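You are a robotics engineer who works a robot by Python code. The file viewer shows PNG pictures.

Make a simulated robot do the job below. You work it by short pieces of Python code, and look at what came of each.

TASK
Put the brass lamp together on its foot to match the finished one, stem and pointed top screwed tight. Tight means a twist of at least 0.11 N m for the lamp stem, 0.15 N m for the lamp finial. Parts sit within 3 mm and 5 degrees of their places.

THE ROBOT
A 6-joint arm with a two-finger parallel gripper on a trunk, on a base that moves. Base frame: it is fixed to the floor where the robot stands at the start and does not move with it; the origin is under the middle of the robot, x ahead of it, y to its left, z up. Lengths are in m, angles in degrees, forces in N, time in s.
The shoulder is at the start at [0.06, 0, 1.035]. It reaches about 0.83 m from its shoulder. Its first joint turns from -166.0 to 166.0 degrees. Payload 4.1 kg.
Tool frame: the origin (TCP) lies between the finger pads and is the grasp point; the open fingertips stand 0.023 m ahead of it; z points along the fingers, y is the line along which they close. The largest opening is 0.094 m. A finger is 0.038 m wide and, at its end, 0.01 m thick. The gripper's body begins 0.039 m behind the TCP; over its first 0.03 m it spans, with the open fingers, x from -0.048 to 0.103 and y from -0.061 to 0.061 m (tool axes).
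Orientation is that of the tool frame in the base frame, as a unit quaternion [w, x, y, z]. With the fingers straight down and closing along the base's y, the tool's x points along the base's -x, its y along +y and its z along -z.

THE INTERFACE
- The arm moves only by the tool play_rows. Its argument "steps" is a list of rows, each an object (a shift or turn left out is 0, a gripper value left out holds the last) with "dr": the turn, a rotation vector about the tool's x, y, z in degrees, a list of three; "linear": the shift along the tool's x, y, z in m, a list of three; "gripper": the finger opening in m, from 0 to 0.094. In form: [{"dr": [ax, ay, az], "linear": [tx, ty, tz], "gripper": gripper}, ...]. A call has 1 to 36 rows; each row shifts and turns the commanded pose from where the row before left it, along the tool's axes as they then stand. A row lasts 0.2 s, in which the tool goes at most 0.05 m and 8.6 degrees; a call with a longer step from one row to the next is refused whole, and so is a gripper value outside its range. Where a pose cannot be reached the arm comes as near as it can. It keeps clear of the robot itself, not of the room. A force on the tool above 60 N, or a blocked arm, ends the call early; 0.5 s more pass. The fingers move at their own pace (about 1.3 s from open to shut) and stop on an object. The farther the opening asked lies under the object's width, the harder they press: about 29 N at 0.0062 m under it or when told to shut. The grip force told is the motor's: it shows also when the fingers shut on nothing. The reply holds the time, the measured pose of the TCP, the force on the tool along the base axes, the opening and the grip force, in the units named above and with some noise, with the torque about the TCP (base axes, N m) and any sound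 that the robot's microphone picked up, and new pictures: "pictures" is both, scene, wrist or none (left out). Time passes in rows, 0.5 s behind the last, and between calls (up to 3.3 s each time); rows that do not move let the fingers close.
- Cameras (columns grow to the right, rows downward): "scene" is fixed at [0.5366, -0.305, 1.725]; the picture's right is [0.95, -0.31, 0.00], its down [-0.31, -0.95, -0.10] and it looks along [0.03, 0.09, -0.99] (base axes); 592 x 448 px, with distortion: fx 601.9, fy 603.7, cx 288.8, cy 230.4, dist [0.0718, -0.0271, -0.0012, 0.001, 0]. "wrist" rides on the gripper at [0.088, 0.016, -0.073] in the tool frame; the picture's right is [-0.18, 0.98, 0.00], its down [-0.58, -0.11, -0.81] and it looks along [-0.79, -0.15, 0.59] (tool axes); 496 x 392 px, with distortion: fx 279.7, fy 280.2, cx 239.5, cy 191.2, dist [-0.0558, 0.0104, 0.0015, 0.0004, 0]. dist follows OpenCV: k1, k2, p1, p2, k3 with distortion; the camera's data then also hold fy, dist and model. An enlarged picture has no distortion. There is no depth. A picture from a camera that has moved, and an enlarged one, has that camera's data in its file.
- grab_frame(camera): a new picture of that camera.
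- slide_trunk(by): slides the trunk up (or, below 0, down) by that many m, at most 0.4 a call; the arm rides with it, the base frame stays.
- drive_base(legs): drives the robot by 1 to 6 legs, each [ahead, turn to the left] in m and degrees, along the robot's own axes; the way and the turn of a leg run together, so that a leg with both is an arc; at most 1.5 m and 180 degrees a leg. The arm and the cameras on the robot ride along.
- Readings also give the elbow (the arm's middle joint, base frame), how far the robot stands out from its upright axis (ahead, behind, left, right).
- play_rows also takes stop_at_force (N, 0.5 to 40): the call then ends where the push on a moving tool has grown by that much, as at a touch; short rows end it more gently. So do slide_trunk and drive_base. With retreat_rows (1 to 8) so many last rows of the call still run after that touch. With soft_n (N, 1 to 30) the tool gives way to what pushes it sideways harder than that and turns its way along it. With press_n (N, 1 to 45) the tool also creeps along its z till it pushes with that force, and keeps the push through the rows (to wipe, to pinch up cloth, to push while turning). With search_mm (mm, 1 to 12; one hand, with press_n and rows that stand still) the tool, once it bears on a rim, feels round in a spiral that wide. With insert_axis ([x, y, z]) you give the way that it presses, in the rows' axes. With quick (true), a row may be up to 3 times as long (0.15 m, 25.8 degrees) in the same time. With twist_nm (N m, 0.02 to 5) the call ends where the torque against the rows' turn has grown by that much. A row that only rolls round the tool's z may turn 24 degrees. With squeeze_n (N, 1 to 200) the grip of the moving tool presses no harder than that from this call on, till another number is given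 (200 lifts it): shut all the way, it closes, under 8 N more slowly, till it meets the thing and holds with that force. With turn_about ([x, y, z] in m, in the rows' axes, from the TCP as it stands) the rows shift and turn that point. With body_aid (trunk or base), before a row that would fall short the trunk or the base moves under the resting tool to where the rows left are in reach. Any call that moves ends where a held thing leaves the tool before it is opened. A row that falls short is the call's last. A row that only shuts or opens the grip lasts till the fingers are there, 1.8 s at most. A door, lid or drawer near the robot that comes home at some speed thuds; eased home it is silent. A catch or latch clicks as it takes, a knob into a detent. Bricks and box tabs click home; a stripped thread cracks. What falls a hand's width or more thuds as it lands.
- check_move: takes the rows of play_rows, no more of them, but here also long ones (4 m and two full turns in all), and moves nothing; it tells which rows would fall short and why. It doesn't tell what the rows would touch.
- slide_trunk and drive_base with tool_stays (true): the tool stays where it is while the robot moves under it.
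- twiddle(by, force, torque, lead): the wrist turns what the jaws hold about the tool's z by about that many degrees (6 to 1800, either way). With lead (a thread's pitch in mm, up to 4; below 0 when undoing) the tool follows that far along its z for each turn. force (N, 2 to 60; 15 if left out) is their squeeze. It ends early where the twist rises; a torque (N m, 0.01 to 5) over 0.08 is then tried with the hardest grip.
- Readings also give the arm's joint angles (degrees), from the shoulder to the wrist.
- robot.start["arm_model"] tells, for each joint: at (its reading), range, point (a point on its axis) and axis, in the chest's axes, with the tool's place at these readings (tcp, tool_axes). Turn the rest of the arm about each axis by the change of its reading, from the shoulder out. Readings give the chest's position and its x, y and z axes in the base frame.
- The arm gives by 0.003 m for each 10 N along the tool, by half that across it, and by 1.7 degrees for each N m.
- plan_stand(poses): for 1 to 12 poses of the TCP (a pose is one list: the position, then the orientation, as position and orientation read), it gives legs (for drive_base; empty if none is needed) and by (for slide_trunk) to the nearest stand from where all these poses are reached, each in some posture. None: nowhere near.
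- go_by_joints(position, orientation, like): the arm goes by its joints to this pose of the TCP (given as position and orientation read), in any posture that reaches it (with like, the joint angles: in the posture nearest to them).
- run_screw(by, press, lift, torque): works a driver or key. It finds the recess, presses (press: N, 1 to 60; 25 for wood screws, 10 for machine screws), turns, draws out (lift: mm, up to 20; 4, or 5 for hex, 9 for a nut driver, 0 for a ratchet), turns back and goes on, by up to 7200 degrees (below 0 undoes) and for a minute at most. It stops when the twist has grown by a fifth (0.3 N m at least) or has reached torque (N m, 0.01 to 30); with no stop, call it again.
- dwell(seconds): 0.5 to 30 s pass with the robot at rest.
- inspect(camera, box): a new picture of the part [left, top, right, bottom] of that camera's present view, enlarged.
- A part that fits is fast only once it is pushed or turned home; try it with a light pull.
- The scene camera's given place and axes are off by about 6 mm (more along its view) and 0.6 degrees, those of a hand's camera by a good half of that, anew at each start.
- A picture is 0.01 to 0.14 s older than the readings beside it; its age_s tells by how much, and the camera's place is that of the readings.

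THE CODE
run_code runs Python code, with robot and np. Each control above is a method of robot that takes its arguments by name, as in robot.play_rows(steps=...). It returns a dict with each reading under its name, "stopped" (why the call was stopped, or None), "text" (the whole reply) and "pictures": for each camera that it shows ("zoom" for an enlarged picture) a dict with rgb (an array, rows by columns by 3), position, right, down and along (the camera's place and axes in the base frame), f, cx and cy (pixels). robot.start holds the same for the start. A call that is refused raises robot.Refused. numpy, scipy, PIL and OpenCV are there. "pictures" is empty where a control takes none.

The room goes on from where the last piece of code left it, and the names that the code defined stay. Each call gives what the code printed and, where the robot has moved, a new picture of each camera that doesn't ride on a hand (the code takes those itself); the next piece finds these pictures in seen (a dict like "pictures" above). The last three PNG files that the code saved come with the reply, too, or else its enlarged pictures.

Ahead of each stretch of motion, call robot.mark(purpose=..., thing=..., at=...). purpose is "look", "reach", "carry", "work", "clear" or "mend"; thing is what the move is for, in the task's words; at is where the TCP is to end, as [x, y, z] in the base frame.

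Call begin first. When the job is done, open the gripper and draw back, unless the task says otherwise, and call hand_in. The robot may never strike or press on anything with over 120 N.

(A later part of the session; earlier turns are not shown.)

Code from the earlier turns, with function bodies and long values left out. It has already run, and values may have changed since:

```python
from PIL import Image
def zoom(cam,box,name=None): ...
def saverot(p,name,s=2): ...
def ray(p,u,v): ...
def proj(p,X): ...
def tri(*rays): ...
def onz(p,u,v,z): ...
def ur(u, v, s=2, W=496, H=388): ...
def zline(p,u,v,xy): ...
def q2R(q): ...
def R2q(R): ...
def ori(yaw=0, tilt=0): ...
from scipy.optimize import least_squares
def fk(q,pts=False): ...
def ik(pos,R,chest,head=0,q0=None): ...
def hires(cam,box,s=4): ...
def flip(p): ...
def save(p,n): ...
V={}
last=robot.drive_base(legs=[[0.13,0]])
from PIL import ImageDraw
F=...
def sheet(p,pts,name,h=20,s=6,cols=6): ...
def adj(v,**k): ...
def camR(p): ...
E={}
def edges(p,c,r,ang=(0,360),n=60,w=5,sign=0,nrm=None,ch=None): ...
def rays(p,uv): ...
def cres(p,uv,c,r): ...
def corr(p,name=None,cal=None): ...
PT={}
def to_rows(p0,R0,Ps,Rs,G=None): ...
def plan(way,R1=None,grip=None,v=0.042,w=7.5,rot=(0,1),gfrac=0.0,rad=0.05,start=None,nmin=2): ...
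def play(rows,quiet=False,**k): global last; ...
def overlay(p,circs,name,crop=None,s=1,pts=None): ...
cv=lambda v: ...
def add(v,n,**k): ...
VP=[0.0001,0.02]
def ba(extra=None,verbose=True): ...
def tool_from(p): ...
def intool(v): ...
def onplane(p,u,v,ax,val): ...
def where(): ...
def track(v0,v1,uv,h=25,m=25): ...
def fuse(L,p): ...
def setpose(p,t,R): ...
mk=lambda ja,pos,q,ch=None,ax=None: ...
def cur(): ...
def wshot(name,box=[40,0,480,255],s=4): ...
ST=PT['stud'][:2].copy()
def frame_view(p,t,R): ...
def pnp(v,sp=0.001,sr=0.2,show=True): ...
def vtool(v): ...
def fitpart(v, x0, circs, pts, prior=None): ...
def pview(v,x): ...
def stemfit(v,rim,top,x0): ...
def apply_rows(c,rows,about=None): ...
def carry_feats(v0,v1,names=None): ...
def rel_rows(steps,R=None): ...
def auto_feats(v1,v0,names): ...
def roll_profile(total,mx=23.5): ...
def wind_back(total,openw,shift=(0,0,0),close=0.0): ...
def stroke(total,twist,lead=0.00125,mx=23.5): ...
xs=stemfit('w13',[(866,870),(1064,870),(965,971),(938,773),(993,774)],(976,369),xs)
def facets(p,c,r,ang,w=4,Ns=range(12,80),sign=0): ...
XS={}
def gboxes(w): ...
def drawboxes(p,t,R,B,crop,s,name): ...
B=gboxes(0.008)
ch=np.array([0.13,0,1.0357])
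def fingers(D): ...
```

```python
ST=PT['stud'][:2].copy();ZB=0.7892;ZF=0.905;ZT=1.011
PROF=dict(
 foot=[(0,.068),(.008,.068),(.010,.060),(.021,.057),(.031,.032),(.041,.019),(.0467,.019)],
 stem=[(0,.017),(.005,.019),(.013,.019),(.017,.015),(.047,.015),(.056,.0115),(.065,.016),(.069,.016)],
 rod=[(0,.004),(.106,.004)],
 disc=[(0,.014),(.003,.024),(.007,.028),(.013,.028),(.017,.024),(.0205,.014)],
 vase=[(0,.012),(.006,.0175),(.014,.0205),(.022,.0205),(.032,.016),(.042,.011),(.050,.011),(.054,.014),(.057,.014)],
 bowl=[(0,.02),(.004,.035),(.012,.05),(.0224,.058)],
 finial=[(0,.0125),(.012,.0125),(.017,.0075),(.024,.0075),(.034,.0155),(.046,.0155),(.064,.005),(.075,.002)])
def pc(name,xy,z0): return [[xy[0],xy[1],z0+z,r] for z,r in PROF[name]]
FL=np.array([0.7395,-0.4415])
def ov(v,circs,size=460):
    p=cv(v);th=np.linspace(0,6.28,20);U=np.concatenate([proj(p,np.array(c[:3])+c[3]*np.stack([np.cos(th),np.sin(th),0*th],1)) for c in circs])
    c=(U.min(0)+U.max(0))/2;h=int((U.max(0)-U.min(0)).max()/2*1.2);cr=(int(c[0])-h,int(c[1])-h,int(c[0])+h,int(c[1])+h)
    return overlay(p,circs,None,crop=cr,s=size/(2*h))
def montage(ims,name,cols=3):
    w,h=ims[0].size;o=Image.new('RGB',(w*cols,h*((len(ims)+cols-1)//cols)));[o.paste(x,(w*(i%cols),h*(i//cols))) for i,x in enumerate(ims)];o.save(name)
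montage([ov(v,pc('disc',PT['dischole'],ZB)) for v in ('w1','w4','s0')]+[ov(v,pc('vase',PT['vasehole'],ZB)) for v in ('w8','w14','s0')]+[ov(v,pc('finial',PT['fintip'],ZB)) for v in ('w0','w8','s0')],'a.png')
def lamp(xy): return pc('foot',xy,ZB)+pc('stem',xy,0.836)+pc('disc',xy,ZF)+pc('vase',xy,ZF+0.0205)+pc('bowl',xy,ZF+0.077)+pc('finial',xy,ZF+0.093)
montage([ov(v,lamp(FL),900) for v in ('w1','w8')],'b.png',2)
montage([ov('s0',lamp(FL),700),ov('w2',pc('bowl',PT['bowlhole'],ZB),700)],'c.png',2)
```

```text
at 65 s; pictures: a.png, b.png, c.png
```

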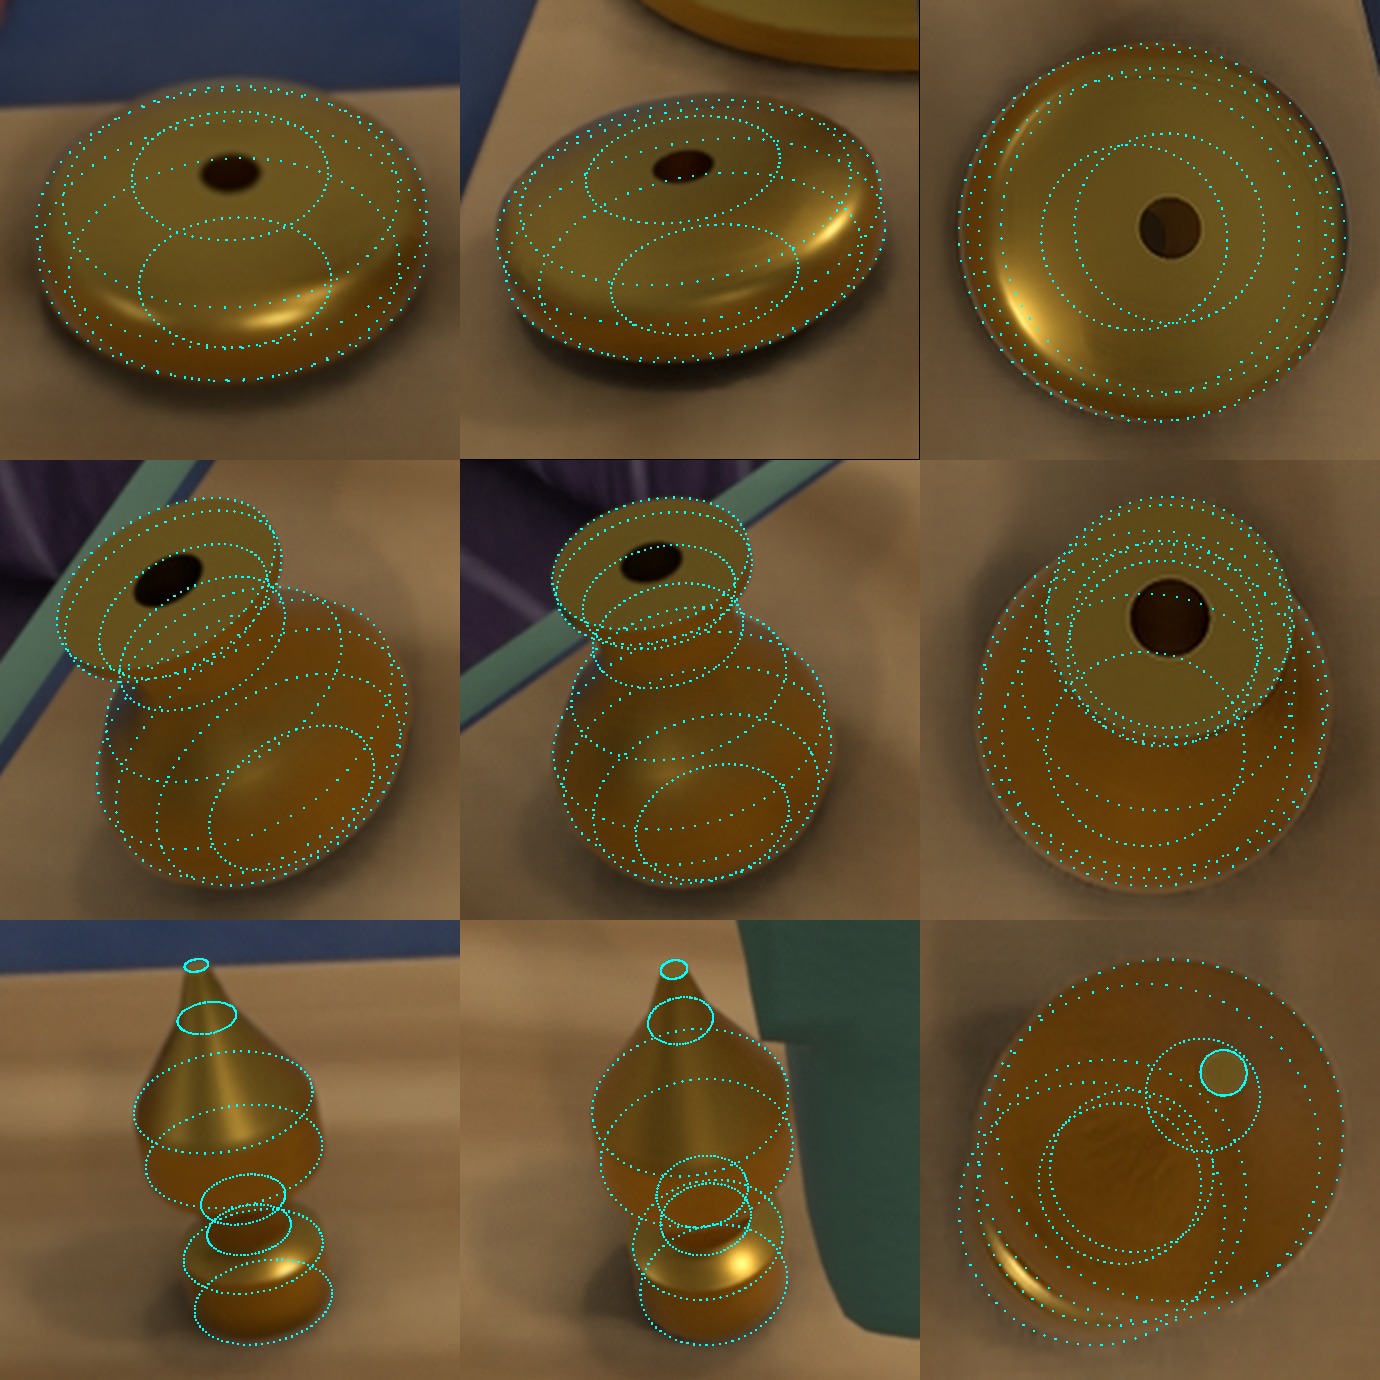

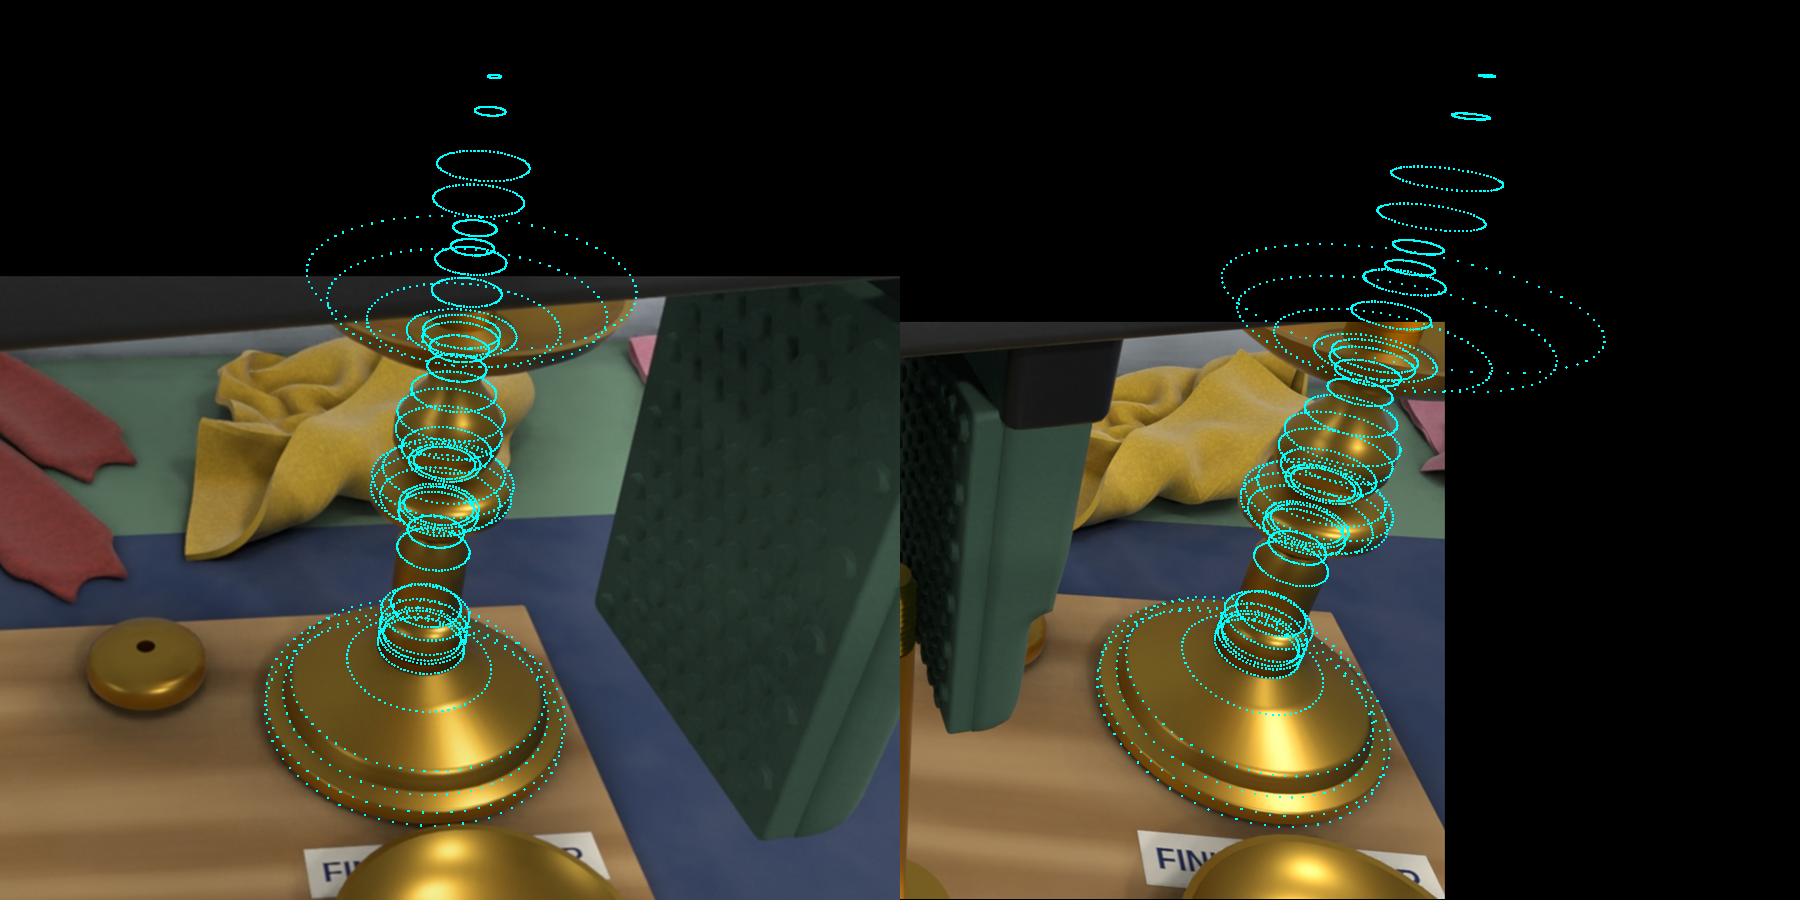

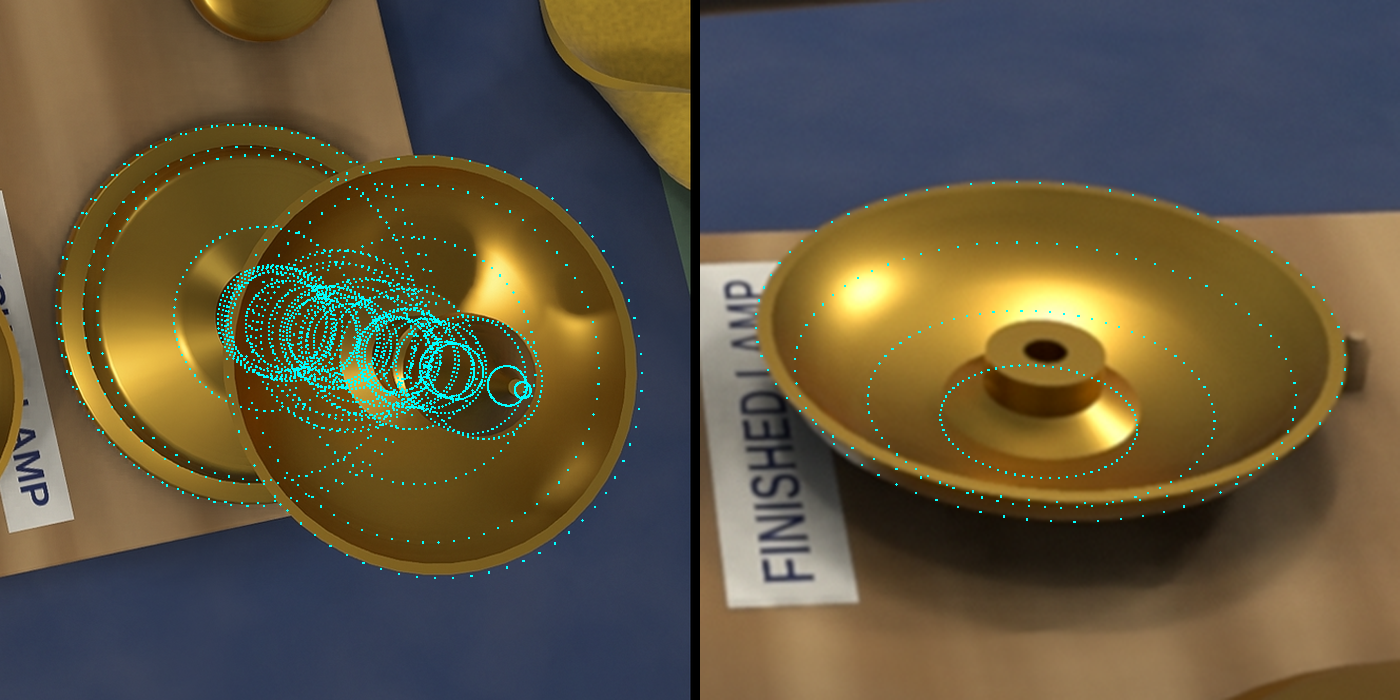

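```python
ZB=0.7898
def cloud(name,xy,z0):
    pr=np.array(PROF[name]);pr=np.r_[[[pr[0,0],0]],pr] if name=='bowl' else np.r_[pr,[[pr[-1,0],0]]]
    s=np.r_[0,np.cumsum(np.hypot(*np.diff(pr,axis=0).T))];u=np.unique(np.r_[s,np.arange(0,s[-1],0.003)]);out=[]
    for z,r in zip(np.interp(u,s,pr[:,0]),np.interp(u,s,pr[:,1])):
        th=np.linspace(0,2*np.pi,max(8,int(r*2000)),endpoint=False);out.append(np.stack([xy[0]+r*np.cos(th),xy[1]+r*np.sin(th),z0+z+0*th],1))
    return np.concatenate(out)
gx,gy=np.meshgrid(np.arange(0.45,0.9,0.004),np.arange(-0.55,0.0,0.004))
ENV=dict(board=np.stack([gx.ravel(),gy.ravel(),gx.ravel()*0+ZB],1),foot=cloud('foot',ST,ZB),stem=cloud('stem',ST,0.836),rod=cloud('rod',ST,ZF),
 disc=cloud('disc',PT['dischole'],ZB),vase=cloud('vase',PT['vasehole'],ZB),bowl=cloud('bowl',PT['bowlhole'],ZB),finial=cloud('finial',PT['fintip'],ZB),
 model=np.concatenate([cloud(n,FL,z) for n,z in (('foot',ZB),('stem',0.836),('disc',ZF),('vase',ZF+.02),('bowl',ZF+.076),('finial',ZF+.092))]))
def segd(X,a,b):
    t=np.clip((X-a)@(b-a)/((b-a)@(b-a)),0,1);return np.linalg.norm(X-a-t[:,None]*(b-a),axis=1)
def clearance(Ps,Rs,w,q0=None,thr=0.035,joints=True):
    q=np.array(last['joint angles'] if q0 is None else q0);best={};ch=np.array(last['chest position']);Q=[]
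    for i,(t,R) in enumerate(zip(Ps,Rs)):
        q,e=ik(t,R,ch,0.08,q);Q.append(q)
        if e>0.001: print('IK fail',i,q,e)
        J=fk(q,True)[2]+ch;B=gboxes(w[i] if np.iterable(w) else w)
        for n,X in ENV.items():
            L=(X-t)@R;d={k:np.linalg.norm(np.maximum(np.maximum(np.array(a)-L,L-np.array(b)),0),axis=1).min() for k,(a,b) in B.items()}
            d['wrist']=np.linalg.norm(X-J[5],axis=1).min()-0.052;d['fore']=segd(X,J[4],J[5]).min()-0.05
            k=min(d,key=d.get)
            if n not in best or d[k]<best[n][0]: best[n]=(round(float(d[k]),4),k,i)
    print({n:b for n,b in best.items() if b[0]<thr})
    if joints: print('end joints',q,'max step',np.abs(np.diff(Q,axis=0)).max(0) if len(Q)>1 else '')
    return q
t,R=cur()
Rg=ori(105,68);G=np.r_[ST,0.878];pre=G-0.045*Rg[:,2]
dirv=np.array([np.cos(np.radians(75)),np.sin(np.radians(75)),0])
rows=plan([t+[0,0,0.02]+0.045*np.array([np.cos(0.75),np.sin(0.75),0]),np.r_[ST,0.95]+0.075*np.array([np.cos(1.7),np.sin(1.7),0]),pre],Rg,grip=0.06,v=0.03,w=8.4,rot=(0.08,0.95))
print(len(rows));q=clearance(plan.Ps,plan.Rs,[0.03,0.04,0.05]+[0.06]*40);print(robot.check_move(steps=rows)['text'])
clearance([pre,G,G,G],[Rg,Rg,ori(85,68),ori(60,68)],0.06,q)
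```

```text
16
{'stem': (0.0172, 'fL', 15), 'rod': (0.0106, 'fR', 0)}
end joints [  10.8   33.7    0.   130.4 -108.8   62.   -16.2] max step [ 3.8  3.7  0.   4.4 11.2  4.   6.9]
every row is in reach
{'foot': (0.0209, 'fL', 2), 'stem': (0.0131, 'fL', 3), 'rod': (0.011, 'cam', 2)}
end joints [ 14.5  50.1   0.   97.3 -65.2  79.6 -31.9] max step [ 6.1  7.3  0.  16.8 25.9 13.2  9.3]
at 65 s; pictures: scene
```

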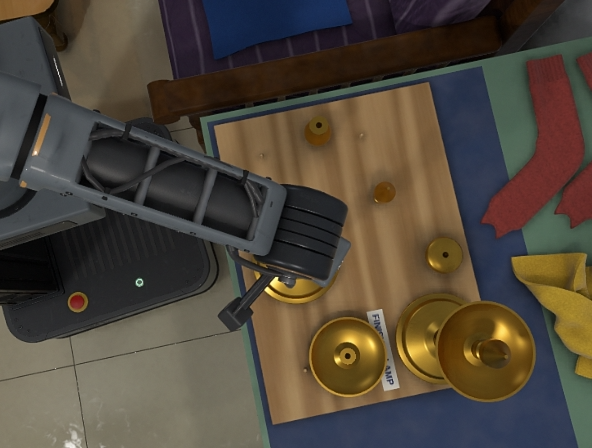

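```python
robot.mark(purpose='reach',thing='lamp stem',at=[float(x) for x in G])
play([dict(gripper=0.018)]+rows+[{}]);CMD=(pre,Rg);where();print(pre,Rg[:,2])
p=wshot('w15')
overlay(cv('w15'),[pc('foot',ST,ZB)[i] for i in (1,-1)]+pc('stem',ST,0.836)[-1:]+pc('rod',ST,ZF),'a.png')
```

```text
clock: 70.0
position: [0.5576, -0.2192, 0.8944]
orientation: [0.342, 0.658, -0.503, 0.443]
wrist_force: [0.3, -0.4, 0.7]
ft_torque: [-0.02, 0.01, 0.03]
width: 0.06
grasp_force: 0.0
joint angles: [10.4, 33.5, 0.0, 130.6, -108.6, 62.0, -16.6]
joints allow a turn about the tool's z of: [180.0, -150.0]
chest position: [0.1299, 0.0002, 1.0357]
TCP [ 0.5565 -0.2188  0.8954] z-axis [ 0.2401 -0.8956 -0.3746] yaw 105.13
[ 0.5573 -0.2197  0.8949] [ 0.24   -0.8956 -0.3746]
at 70 s; pictures: scene, a.png
```

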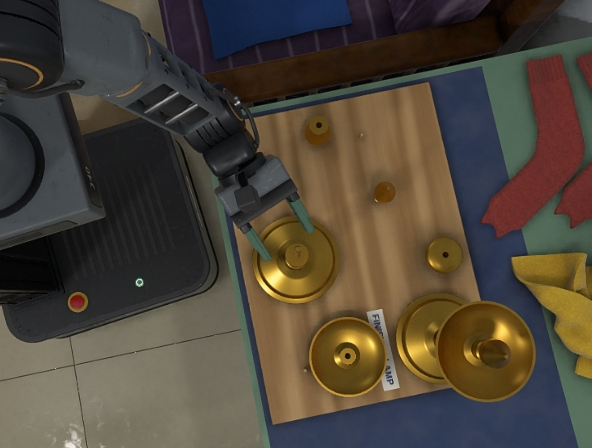

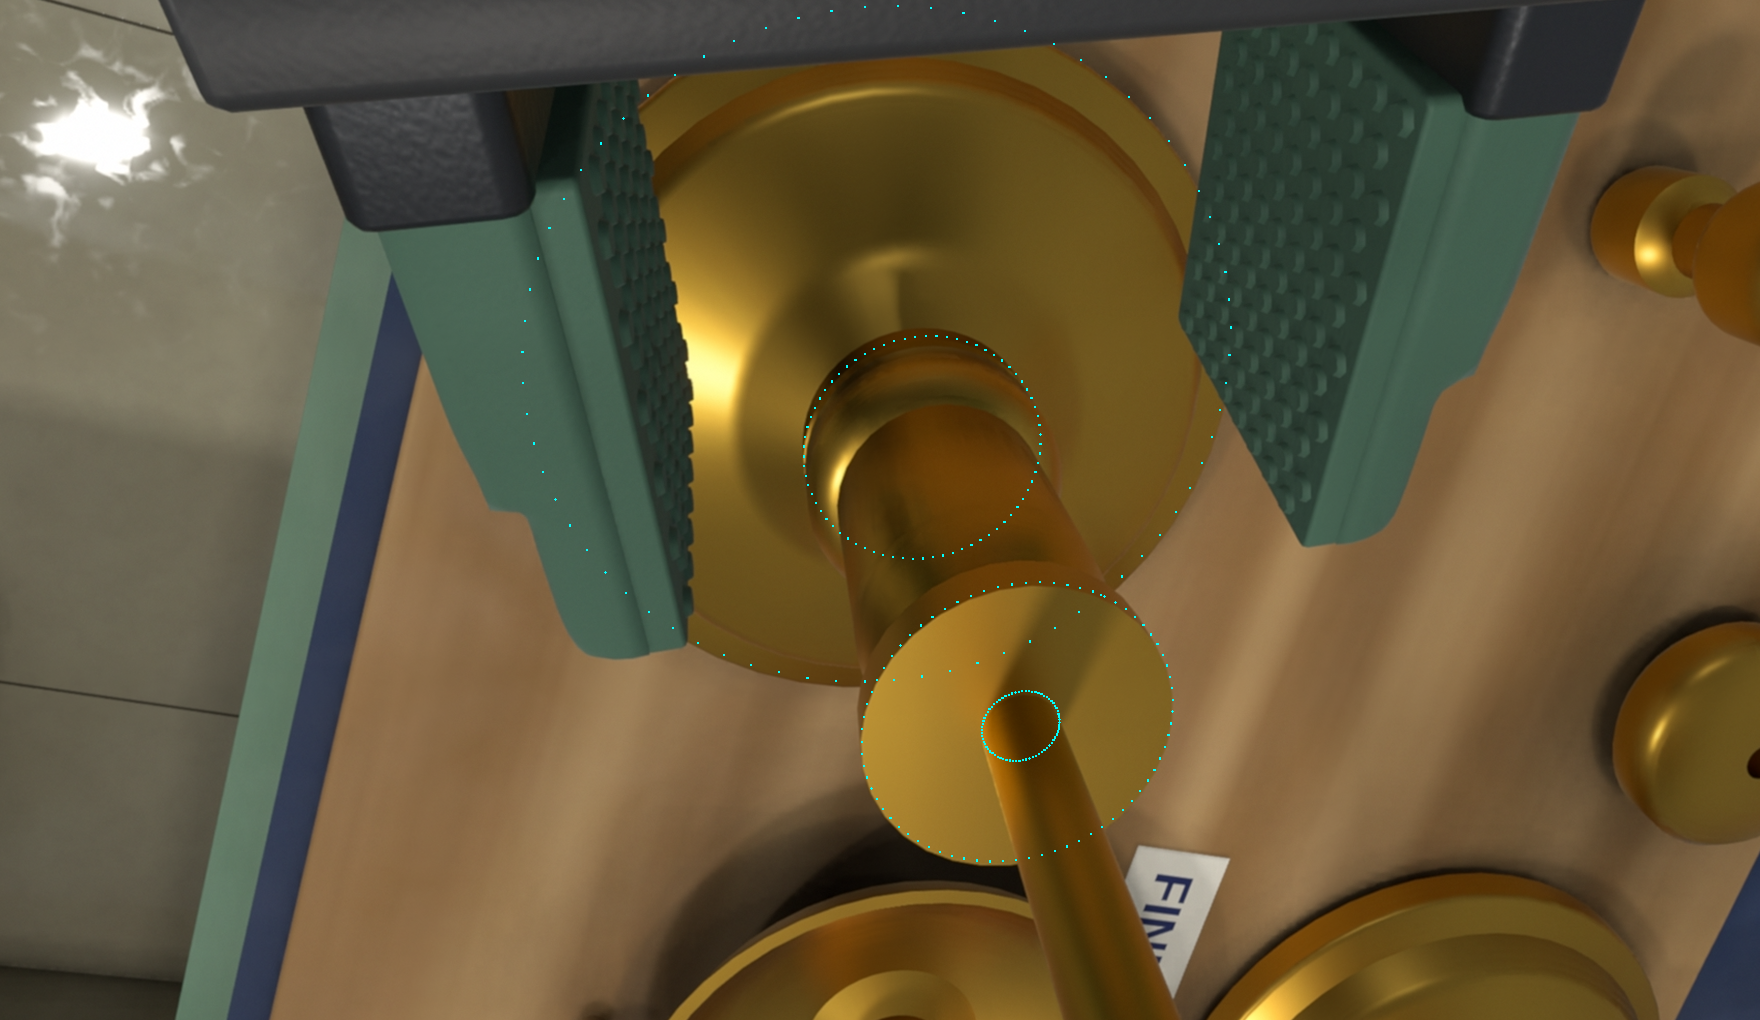

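```python
print('before',facets(cv('w15'),np.r_[ST,ZF],0.016,[(0,360)],w=7,Ns=[32,48]))
V['s15']=hires('scene',[245,205,350,310],6)
rows=plan([G],Rg,grip=0.042,v=0.016,start=CMD)
play(rows+[{}],quiet=True);CMD=(G,Rg);print(last['wrist_force'],last['stopped'])
if np.linalg.norm(last['wrist_force'])<2.5:
    play([dict(gripper=0.0),{},{}],squeeze_n=18);where()
p=wshot('w16');save(p,'a.png')
V['s16']=hires('scene',[245,205,350,310],6);save(V['s16'],'b.png')
```

```text
before ([(32, np.float64(0.026), np.float64(-2.93)), (48, np.float64(0.003), np.float64(-2.46))], np.int64(607), np.float64(0.016017995776827536))
[-0.3, 0.0, 0.2] None
clock: 73.3
position: [0.5678, -0.2609, 0.8777]
orientation: [0.34, 0.658, -0.504, 0.443]
wrist_force: [-0.6, -0.2, -2.5]
mean force: [0.07, 0.57, -0.1]
ft_torque: [-0.08, -0.1, 0.0]
width: 0.0295
grasp_force: 17.0
joint angles: [16.8, 38.3, 0.0, 125.7, -115.1, 60.3, -15.6]
joints allow a turn about the tool's z of: [180.0, -150.0]
chest position: [0.1301, 0.0, 1.0357]
TCP [ 0.5673 -0.2604  0.8777] z-axis [ 0.2412 -0.8951 -0.375 ] yaw 105.09
at 73 s; pictures: scene, a.png, b.png
```

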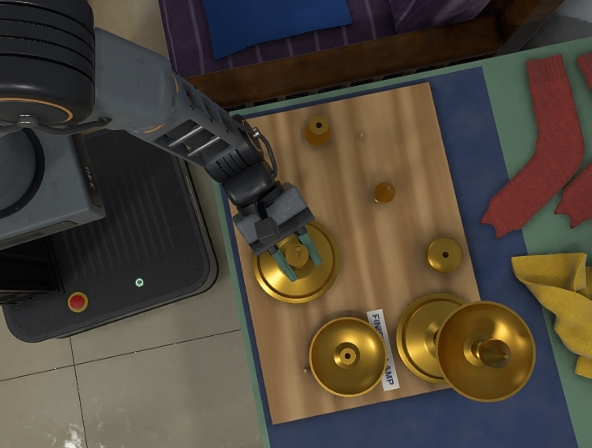

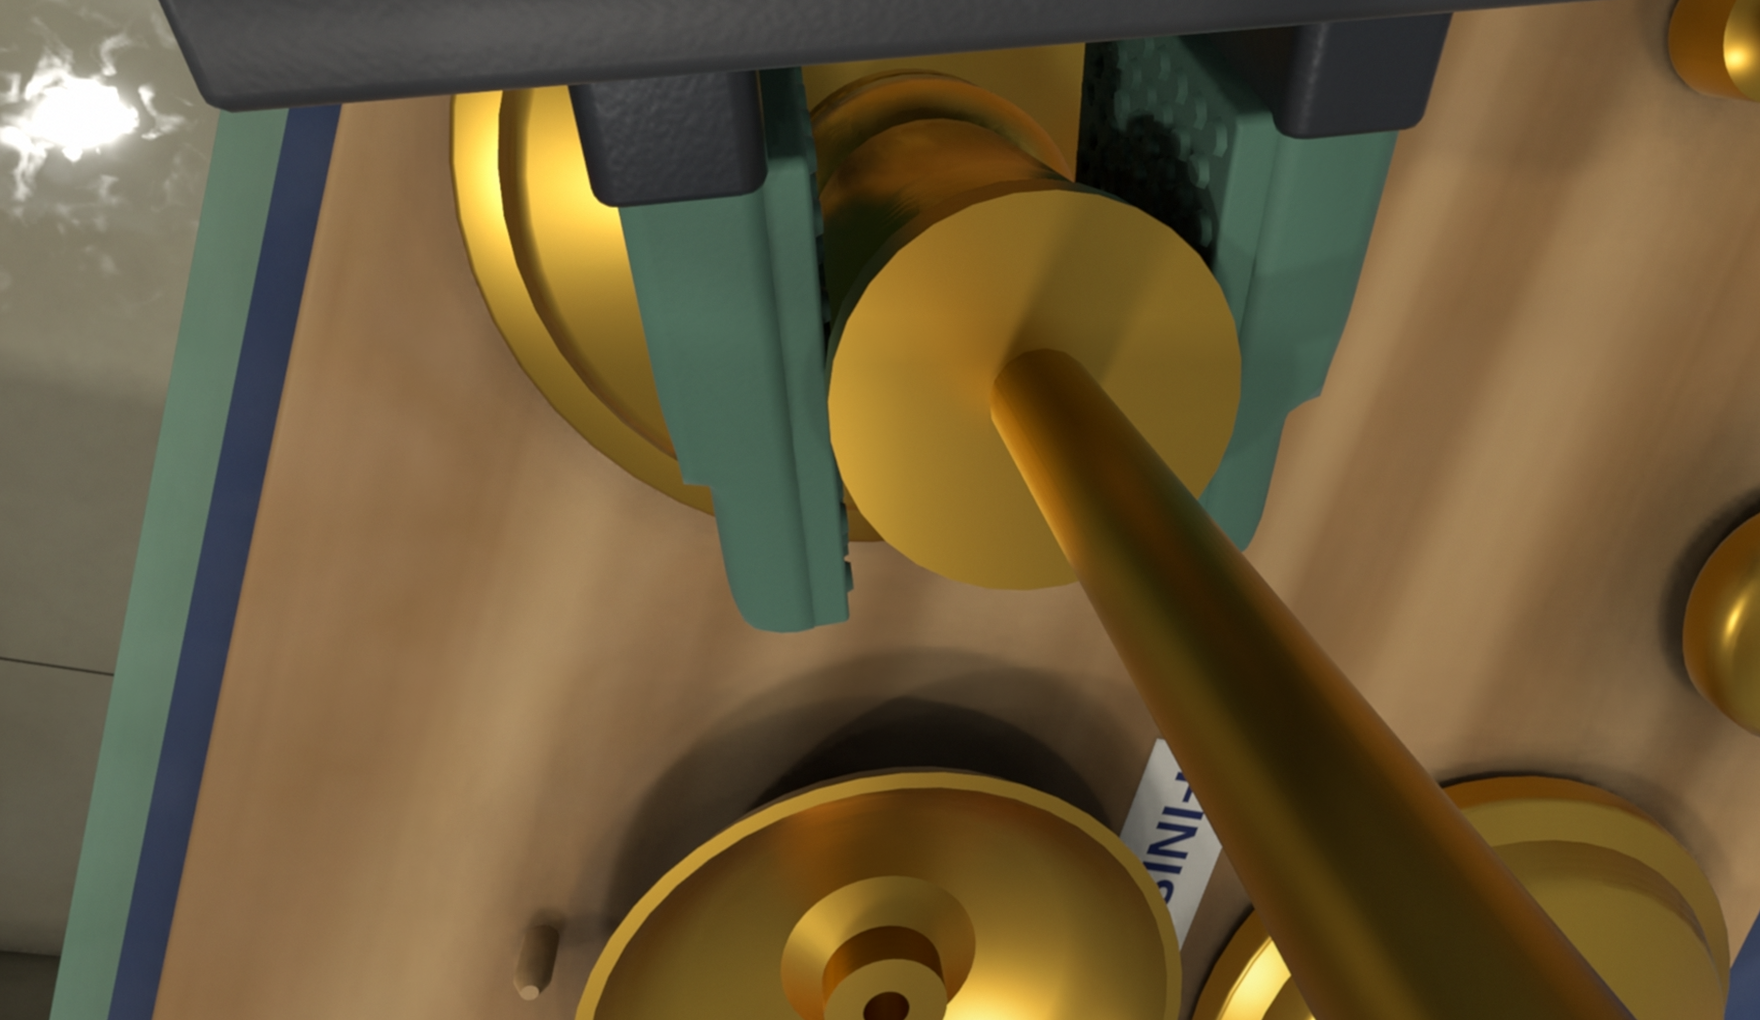

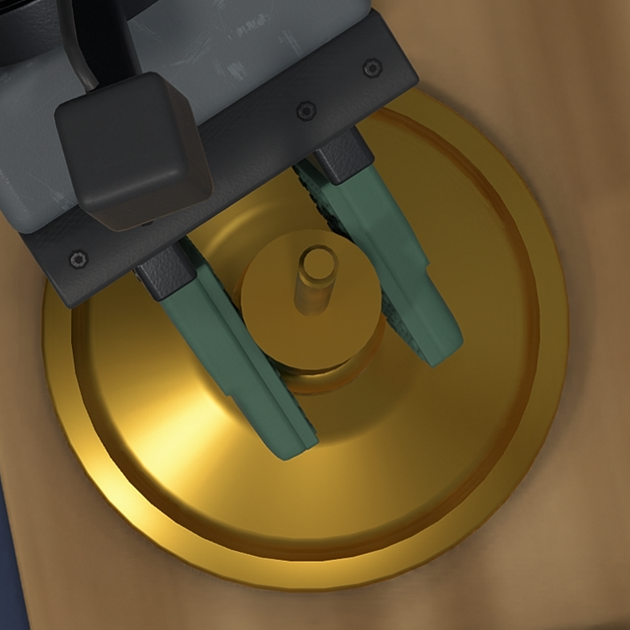

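```python
robot.mark(purpose='work',thing='lamp stem',at=[float(x) for x in G])
ax=Rg.T@np.array([0,0,-1.])
play([dict(dr=[float(x) for x in ax*1.0])]*32,twist_nm=0.18);where()
p=wshot('w17');save(p,'a.png')
V['s17']=hires('scene',[245,205,350,310],6)
for v in ('s15','s16','s17'): print(v,facets(cv(v),np.r_[ST,0.7995],0.0595,[(190,370)],Ns=[48],sign=1,w=6))
for v in ('w16','w17'): print(v,facets(cv(v),np.r_[ST,ZF],0.016,[(0,360)],w=12,Ns=[32]))
```

```text
clock: 77.8
position: [0.568, -0.2612, 0.8777]
orientation: [0.381, 0.607, -0.563, 0.411]
wrist_force: [0.0, 1.4, -0.2]
ft_torque: [-0.01, 0.02, -0.12]
width: 0.0295
grasp_force: 17.0
joint angles: [14.7, 40.6, 0.0, 119.8, -100.5, 63.0, -20.8]
joints allow a turn about the tool's z of: [190.0, -150.0]
chest position: [0.13, 0.0001, 1.0359]
stopped in row 12: the torque grew by the amount asked; the commanded pose is now the measured one
TCP [ 0.5677 -0.2603  0.8777] z-axis [ 0.0706 -0.9252 -0.3729] yaw 94.38
s15 ([(48, np.float64(0.048), np.float64(0.81))], np.int64(360), np.float64(0.06000418482811342))
s16 ([(48, np.float64(0.05), np.float64(0.8))], np.int64(360), np.float64(0.06000858314505844))
s17 ([(48, np.float64(0.052), np.float64(-0.5))], np.int64(360), np.float64(0.06023230544972328))
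w16 ([(32, np.float64(0.008), np.float64(0.65))], np.int64(379), np.float64(0.015938907251967366))
w17 ([(32, np.float64(0.006), np.float64(-1.78))], np.int64(501), np.float64(0.01594987848511072))
at 78 s; pictures: scene, a.png
```

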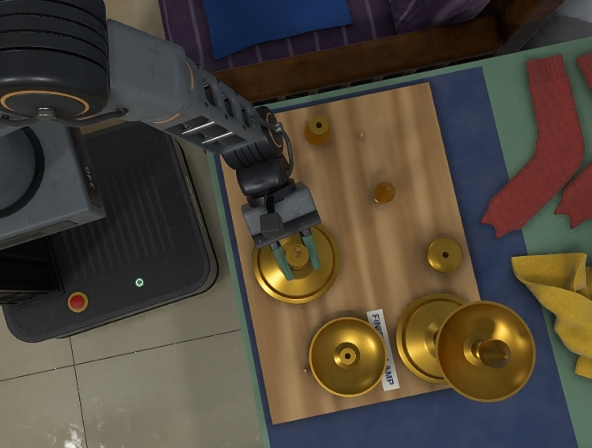

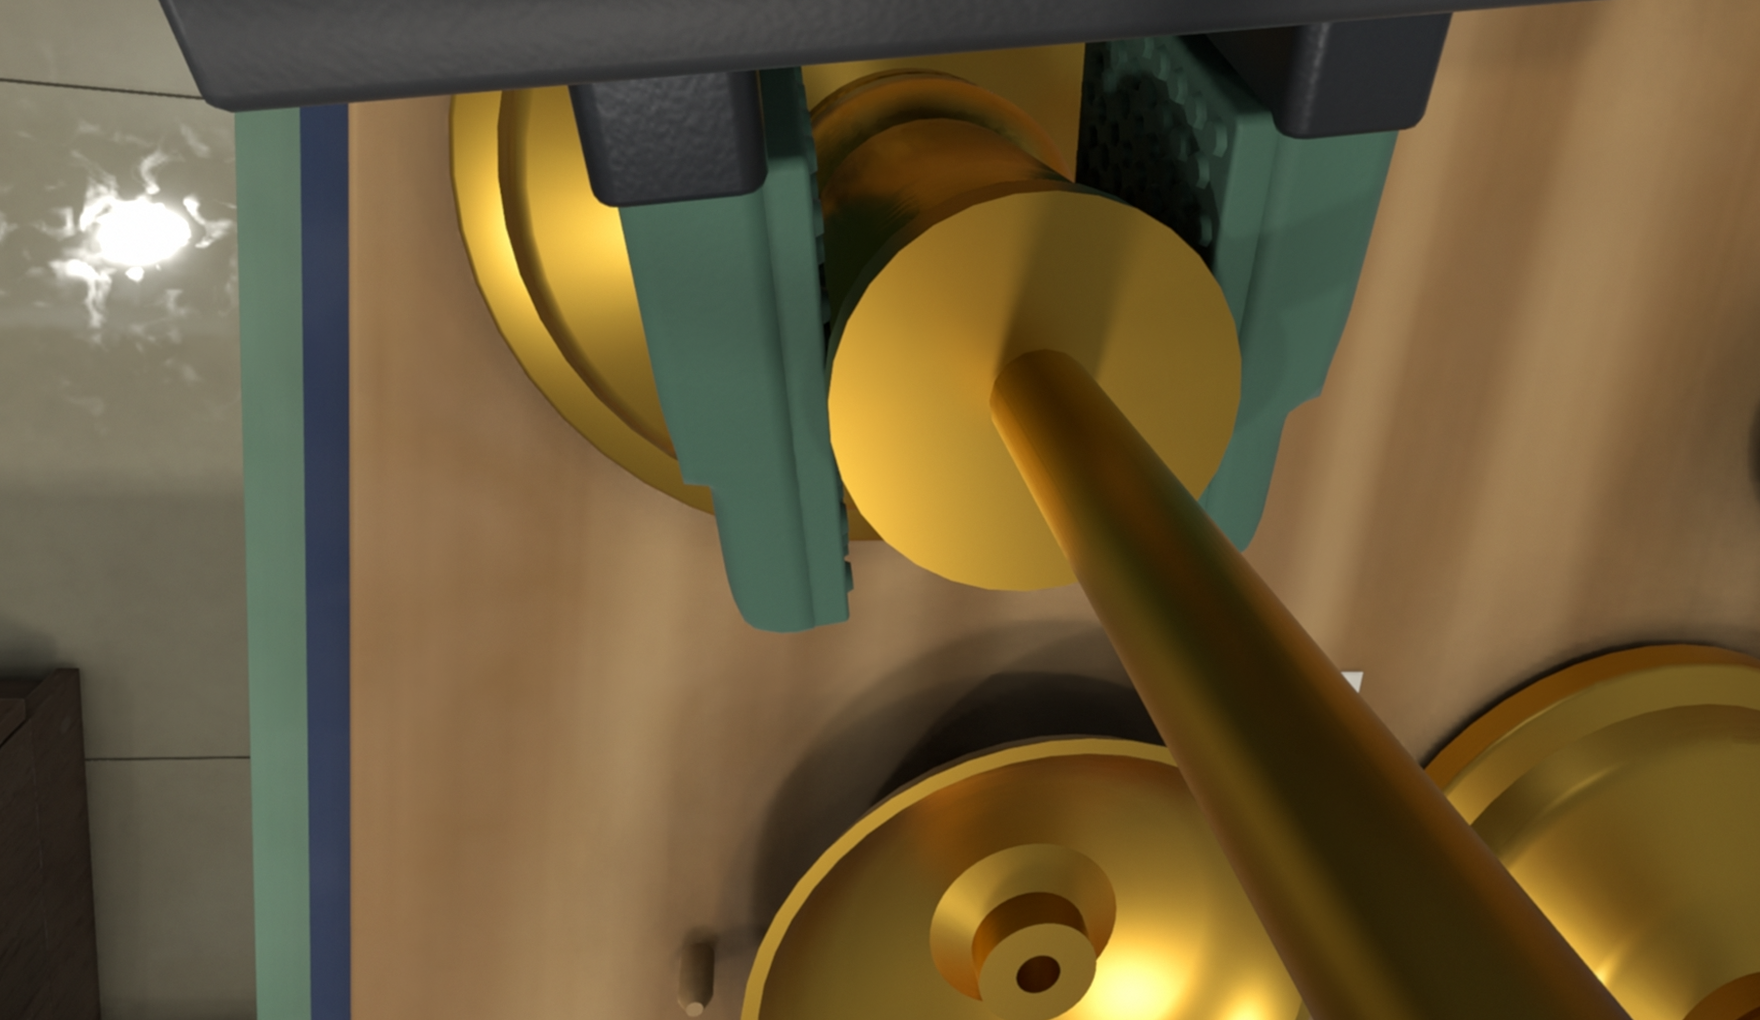

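```python
def flangephase(v):
    x=np.r_[ST,ZF,0,0]
    for w_ in (14,5):
        e=edges(pview(v,x),[0,0,0],0.016,w=w_,n=120,sign=-1)
        x=fitpart(v,x,[(0,0.016,e)],[],prior=lambda x:x[3:]/0.002)
    return x,facets(pview(v,x),np.zeros(3),0.016,[(0,360)],w=3,Ns=[32])
for v in ('w15','w16','w17'): print(v,flangephase(v))
play([dict(dr=[float(x) for x in ax*0.4],linear=[float(x) for x in ax*0.0006])]*4+[{},{}]);where()
p=wshot('w18');print(flangephase('w18'))
V['s18']=hires('scene',[245,205,350,310],6)
print(facets(cv('s18'),np.r_[ST,0.7995],0.0595,[(190,370)],Ns=[48],sign=1,w=6))
```

```text
fit cost 4.3 sd mm [0.05 0.12 0.18] deg [0.11 0.11]
fit cost 1.2 sd mm [0.05 0.12 0.17] deg [0.11 0.11]
w15 (array([ 0.568 , -0.2602,  0.9052, -0.0005, -0.0002]), ([(32, np.float64(0.027), np.float64(-3.1))], np.int64(626), np.float64(0.01599590579830822)))
fit cost 2.8 sd mm [0.04 0.03 0.1 ] deg [0.11 0.11]
fit cost 2.9 sd mm [0.03 0.03 0.08] deg [0.11 0.11]
w16 (array([ 0.5675, -0.2608,  0.9053, -0.    , -0.0002]), ([(32, np.float64(0.029), np.float64(-3.24))], np.int64(637), np.float64(0.01599244348240999)))
fit cost 4.1 sd mm [0.03 0.03 0.08] deg [0.11 0.11]
fit cost 1.9 sd mm [0.03 0.03 0.08] deg [0.11 0.11]
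w17 (array([ 0.5678, -0.2608,  0.9054,  0.    , -0.0002]), ([(32, np.float64(0.031), np.float64(-2.78))], np.int64(638), np.float64(0.015994555353289055)))
clock: 79.1
position: [0.568, -0.2612, 0.8776]
orientation: [0.384, 0.603, -0.567, 0.409]
wrist_force: [0.7, -1.1, 6.5]
mean force: [1.08, -1.27, 6.43]
ft_torque: [0.03, 0.05, 0.19]
width: 0.0294
grasp_force: 16.5
joint angles: [14.6, 40.9, 0.0, 119.3, -99.5, 63.4, -21.1]
joints allow a turn about the tool's z of: [190.0, -150.0]
chest position: [0.1297, 0.0002, 1.0358]
TCP [ 0.5675 -0.2606  0.8775] z-axis [ 0.0577 -0.9267 -0.3714] yaw 93.56
fit cost 8.1 sd mm [0.03 0.04 0.09] deg [0.11 0.11]
fit cost 2.1 sd mm [0.03 0.03 0.08] deg [0.11 0.11]
(array([ 0.5676, -0.261 ,  0.9053, -0.0001, -0.0002]), ([(32, np.float64(0.03), np.float64(-3.48))], np.int64(639), np.float64(0.015991727278413904)))
([(48, np.float64(0.054), np.float64(-0.54))], np.int64(360), np.float64(0.060226445915491436))
at 79 s; pictures: scene, 379_zoom.png, 380_zoom.png, 381_zoom.png
```

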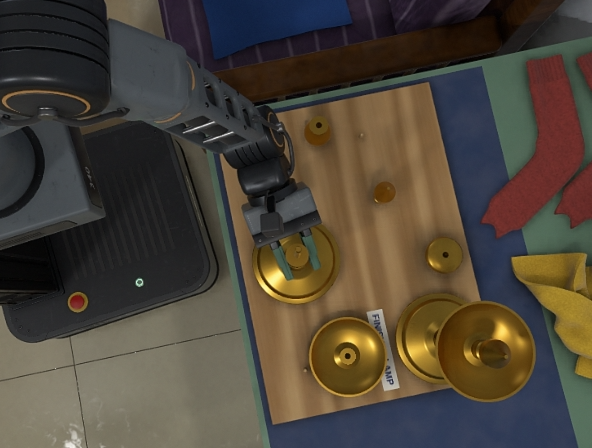

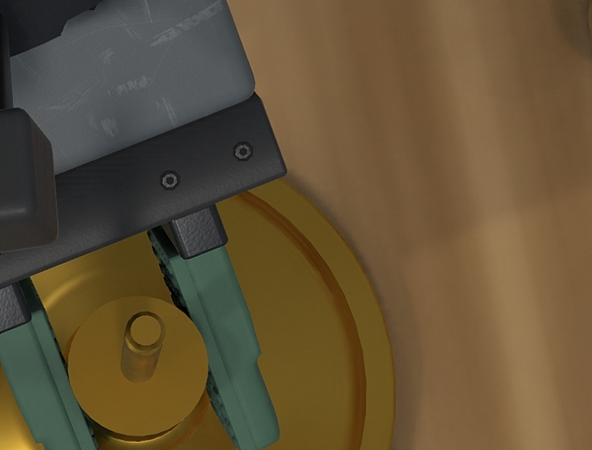

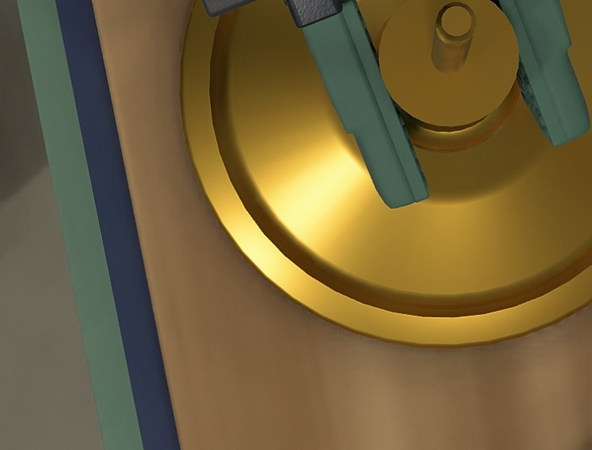

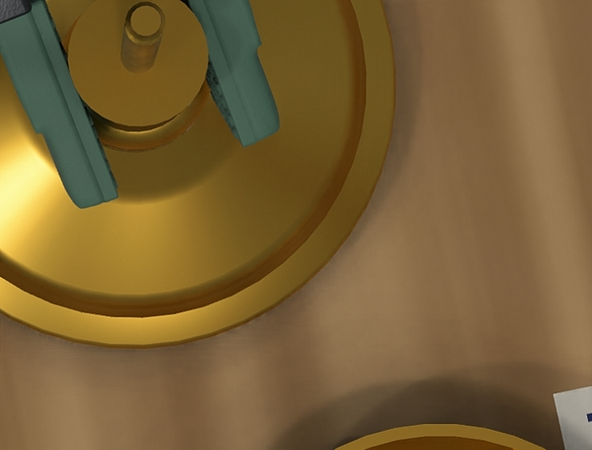

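```python
def footxy(v,angs=[(190,370)]):
    p=cv(v);e=np.concatenate([edges(p,np.r_[ST,0.7995],0.06,ang=a,n=150,w=6,sign=1) for a in angs])
    s=least_squares(lambda x:cres(p,e,np.r_[x,0.7995],0.06),ST,loss='cauchy',x_scale=1e-3);return s.x
print(footxy('s0'),footxy('s18'))
ST0=ST.copy();ST=ST0+footxy('s18')-footxy('s0');print(ST)
DX=PT['dischole'][:2];gp=np.array([-0.013,0,0.017])
for yw in (80,95,110):
    Rd=ori(yw,45);Gd=np.r_[DX,ZB+0.0104]-Rd@gp;print(yw,Gd);clearance([Gd+[0,0,0.04],Gd],[Rd,Rd],0.08,[20,60,0,60,-50,40,-90])
Rd=ori(95,45);Gd=np.r_[DX,ZB+0.0104]-Rd@gp
t,R=cur();CMD=(t+[0,0,-0.0025],R)
rows=plan([t-0.075*R[:,2],[0.68,-0.215,0.935],Gd+[-0.005,0.0,0.085],Gd+[0,0,0.03]],Rd,grip=0.08,v=0.032,rot=(0.2,0.85),start=CMD,rad=[0.03,0.05,0.04])
print(len(rows));clearance(plan.Ps,plan.Rs,[0.05,0.06,0.07]+[0.08]*40);print(robot.check_move(steps=rows)['text'])
```

```text
[ 0.5682 -0.2599] [ 0.5683 -0.2602]
[ 0.5682 -0.2603]
80 [ 0.7857 -0.3212  0.8214]
IK fail 1 [ 17.9  91.2   0.   12.8 -46.6  74.4 -85.4] 0.0014
{'board': (0.0026, 'fL', 1), 'disc': (0.012, 'fR', 1), 'finial': (0.0305, 'hous', 1)}
end joints [ 17.9  91.2   0.   12.8 -46.6  74.4 -85.4] max step [0.  8.6 0.  9.9 0.2 0.6 1. ]
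95 [ 0.785  -0.3211  0.8214]
{'board': (0.0027, 'fR', 1), 'disc': (0.012, 'fR', 1), 'finial': (0.0203, 'wr', 1), 'model': (0.0286, 'fL', 1)}
end joints [ 18.7  73.5   0.   47.7 -54.7  52.5 -81. ] max step [0.  5.  0.  2.5 1.5 1.5 2.5]
110 [ 0.7842 -0.3213  0.8214]
{'board': (0.0026, 'fL', 1), 'disc': (0.012, 'fL', 1), 'finial': (0.0079, 'box', 1), 'model': (0.0192, 'fL', 1)}
end joints [ 20.4  66.7   0.   61.5 -63.1  37.2 -82.6] max step [0.  4.9 0.  1.9 3.3 1.4 4.2]
14
{'board': (0.0326, 'fR', 13), 'foot': (0.017, 'fR', 0), 'stem': (0.0071, 'fR', 0), 'rod': (0.0181, 'cam', 0), 'disc': (0.0224, 'fL', 13), 'finial': (0.0339, 'box', 13), 'model': (0.026, 'cam', 11)}
end joints [ 18.7  69.7   0.   49.7 -53.6  53.6 -82.8] max step [ 4.3  6.5  0.  10.6  6.   2.9  8.5]
every row is in reach
at 79 s; pictures: scene
```

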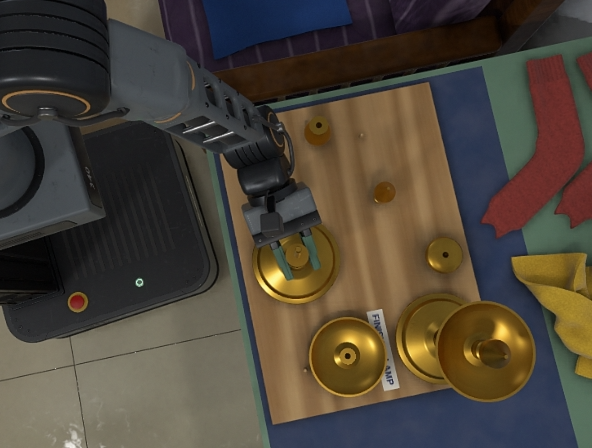

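```python
rows=plan([t-0.075*R[:,2],[0.68,-0.215,0.94],Gd+[-0.005,0.018,0.085],Gd+[0,0,0.025]],Rd,grip=0.08,v=0.032,rot=(0.2,0.85),start=CMD,rad=[0.03,0.05,0.04])
clearance(plan.Ps,plan.Rs,[0.05,0.06,0.07]+[0.08]*40)
robot.mark(purpose='clear',thing='lamp stem',at=[float(x) for x in t])
play([dict(gripper=0.044)],quiet=True,squeeze_n=200)
robot.mark(purpose='reach',thing='lamp disc',at=[float(x) for x in Gd])
play(rows+[{},{}]);CMD=(Gd+[0,0,0.025],Rd);where();print(CMD[0],Rd[:,2])
p=wshot('w19')
overlay(cv('w19'),[pc('disc',DX,ZB)[3],[*PT['dischole'],0.0046]],'a.png')
```

```text
{'board': (0.0276, 'fR', 13), 'foot': (0.0171, 'fR', 0), 'stem': (0.0071, 'fR', 0), 'rod': (0.0182, 'cam', 0), 'disc': (0.0188, 'fL', 13), 'finial': (0.0324, 'box', 13), 'model': (0.0344, 'cam', 11)}
end joints [ 18.7  70.3   0.   49.4 -53.8  53.4 -82.5] max step [ 4.3  6.2  0.  10.2  5.9  2.8  8.2]
clock: 84.2
position: [0.7842, -0.3238, 0.845]
orientation: [0.26, 0.679, -0.627, 0.28]
wrist_force: [0.2, 0.5, 0.6]
mean force: [-0.07, -0.02, -0.24]
ft_torque: [0.0, 0.02, -0.01]
width: 0.0797
grasp_force: 0.1
joint angles: [18.6, 70.7, 0.0, 48.7, -53.5, 53.9, -82.8]
joints allow a turn about the tool's z of: [250.0, -90.0]
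chest position: [0.1298, 0.0002, 1.0357]
TCP [ 0.7846 -0.3229  0.8453] z-axis [ 0.0543 -0.7042 -0.708 ] yaw 94.54
[ 0.785  -0.3211  0.8464] [ 0.0616 -0.7044 -0.7071]
at 84 s; pictures: scene, a.png
```

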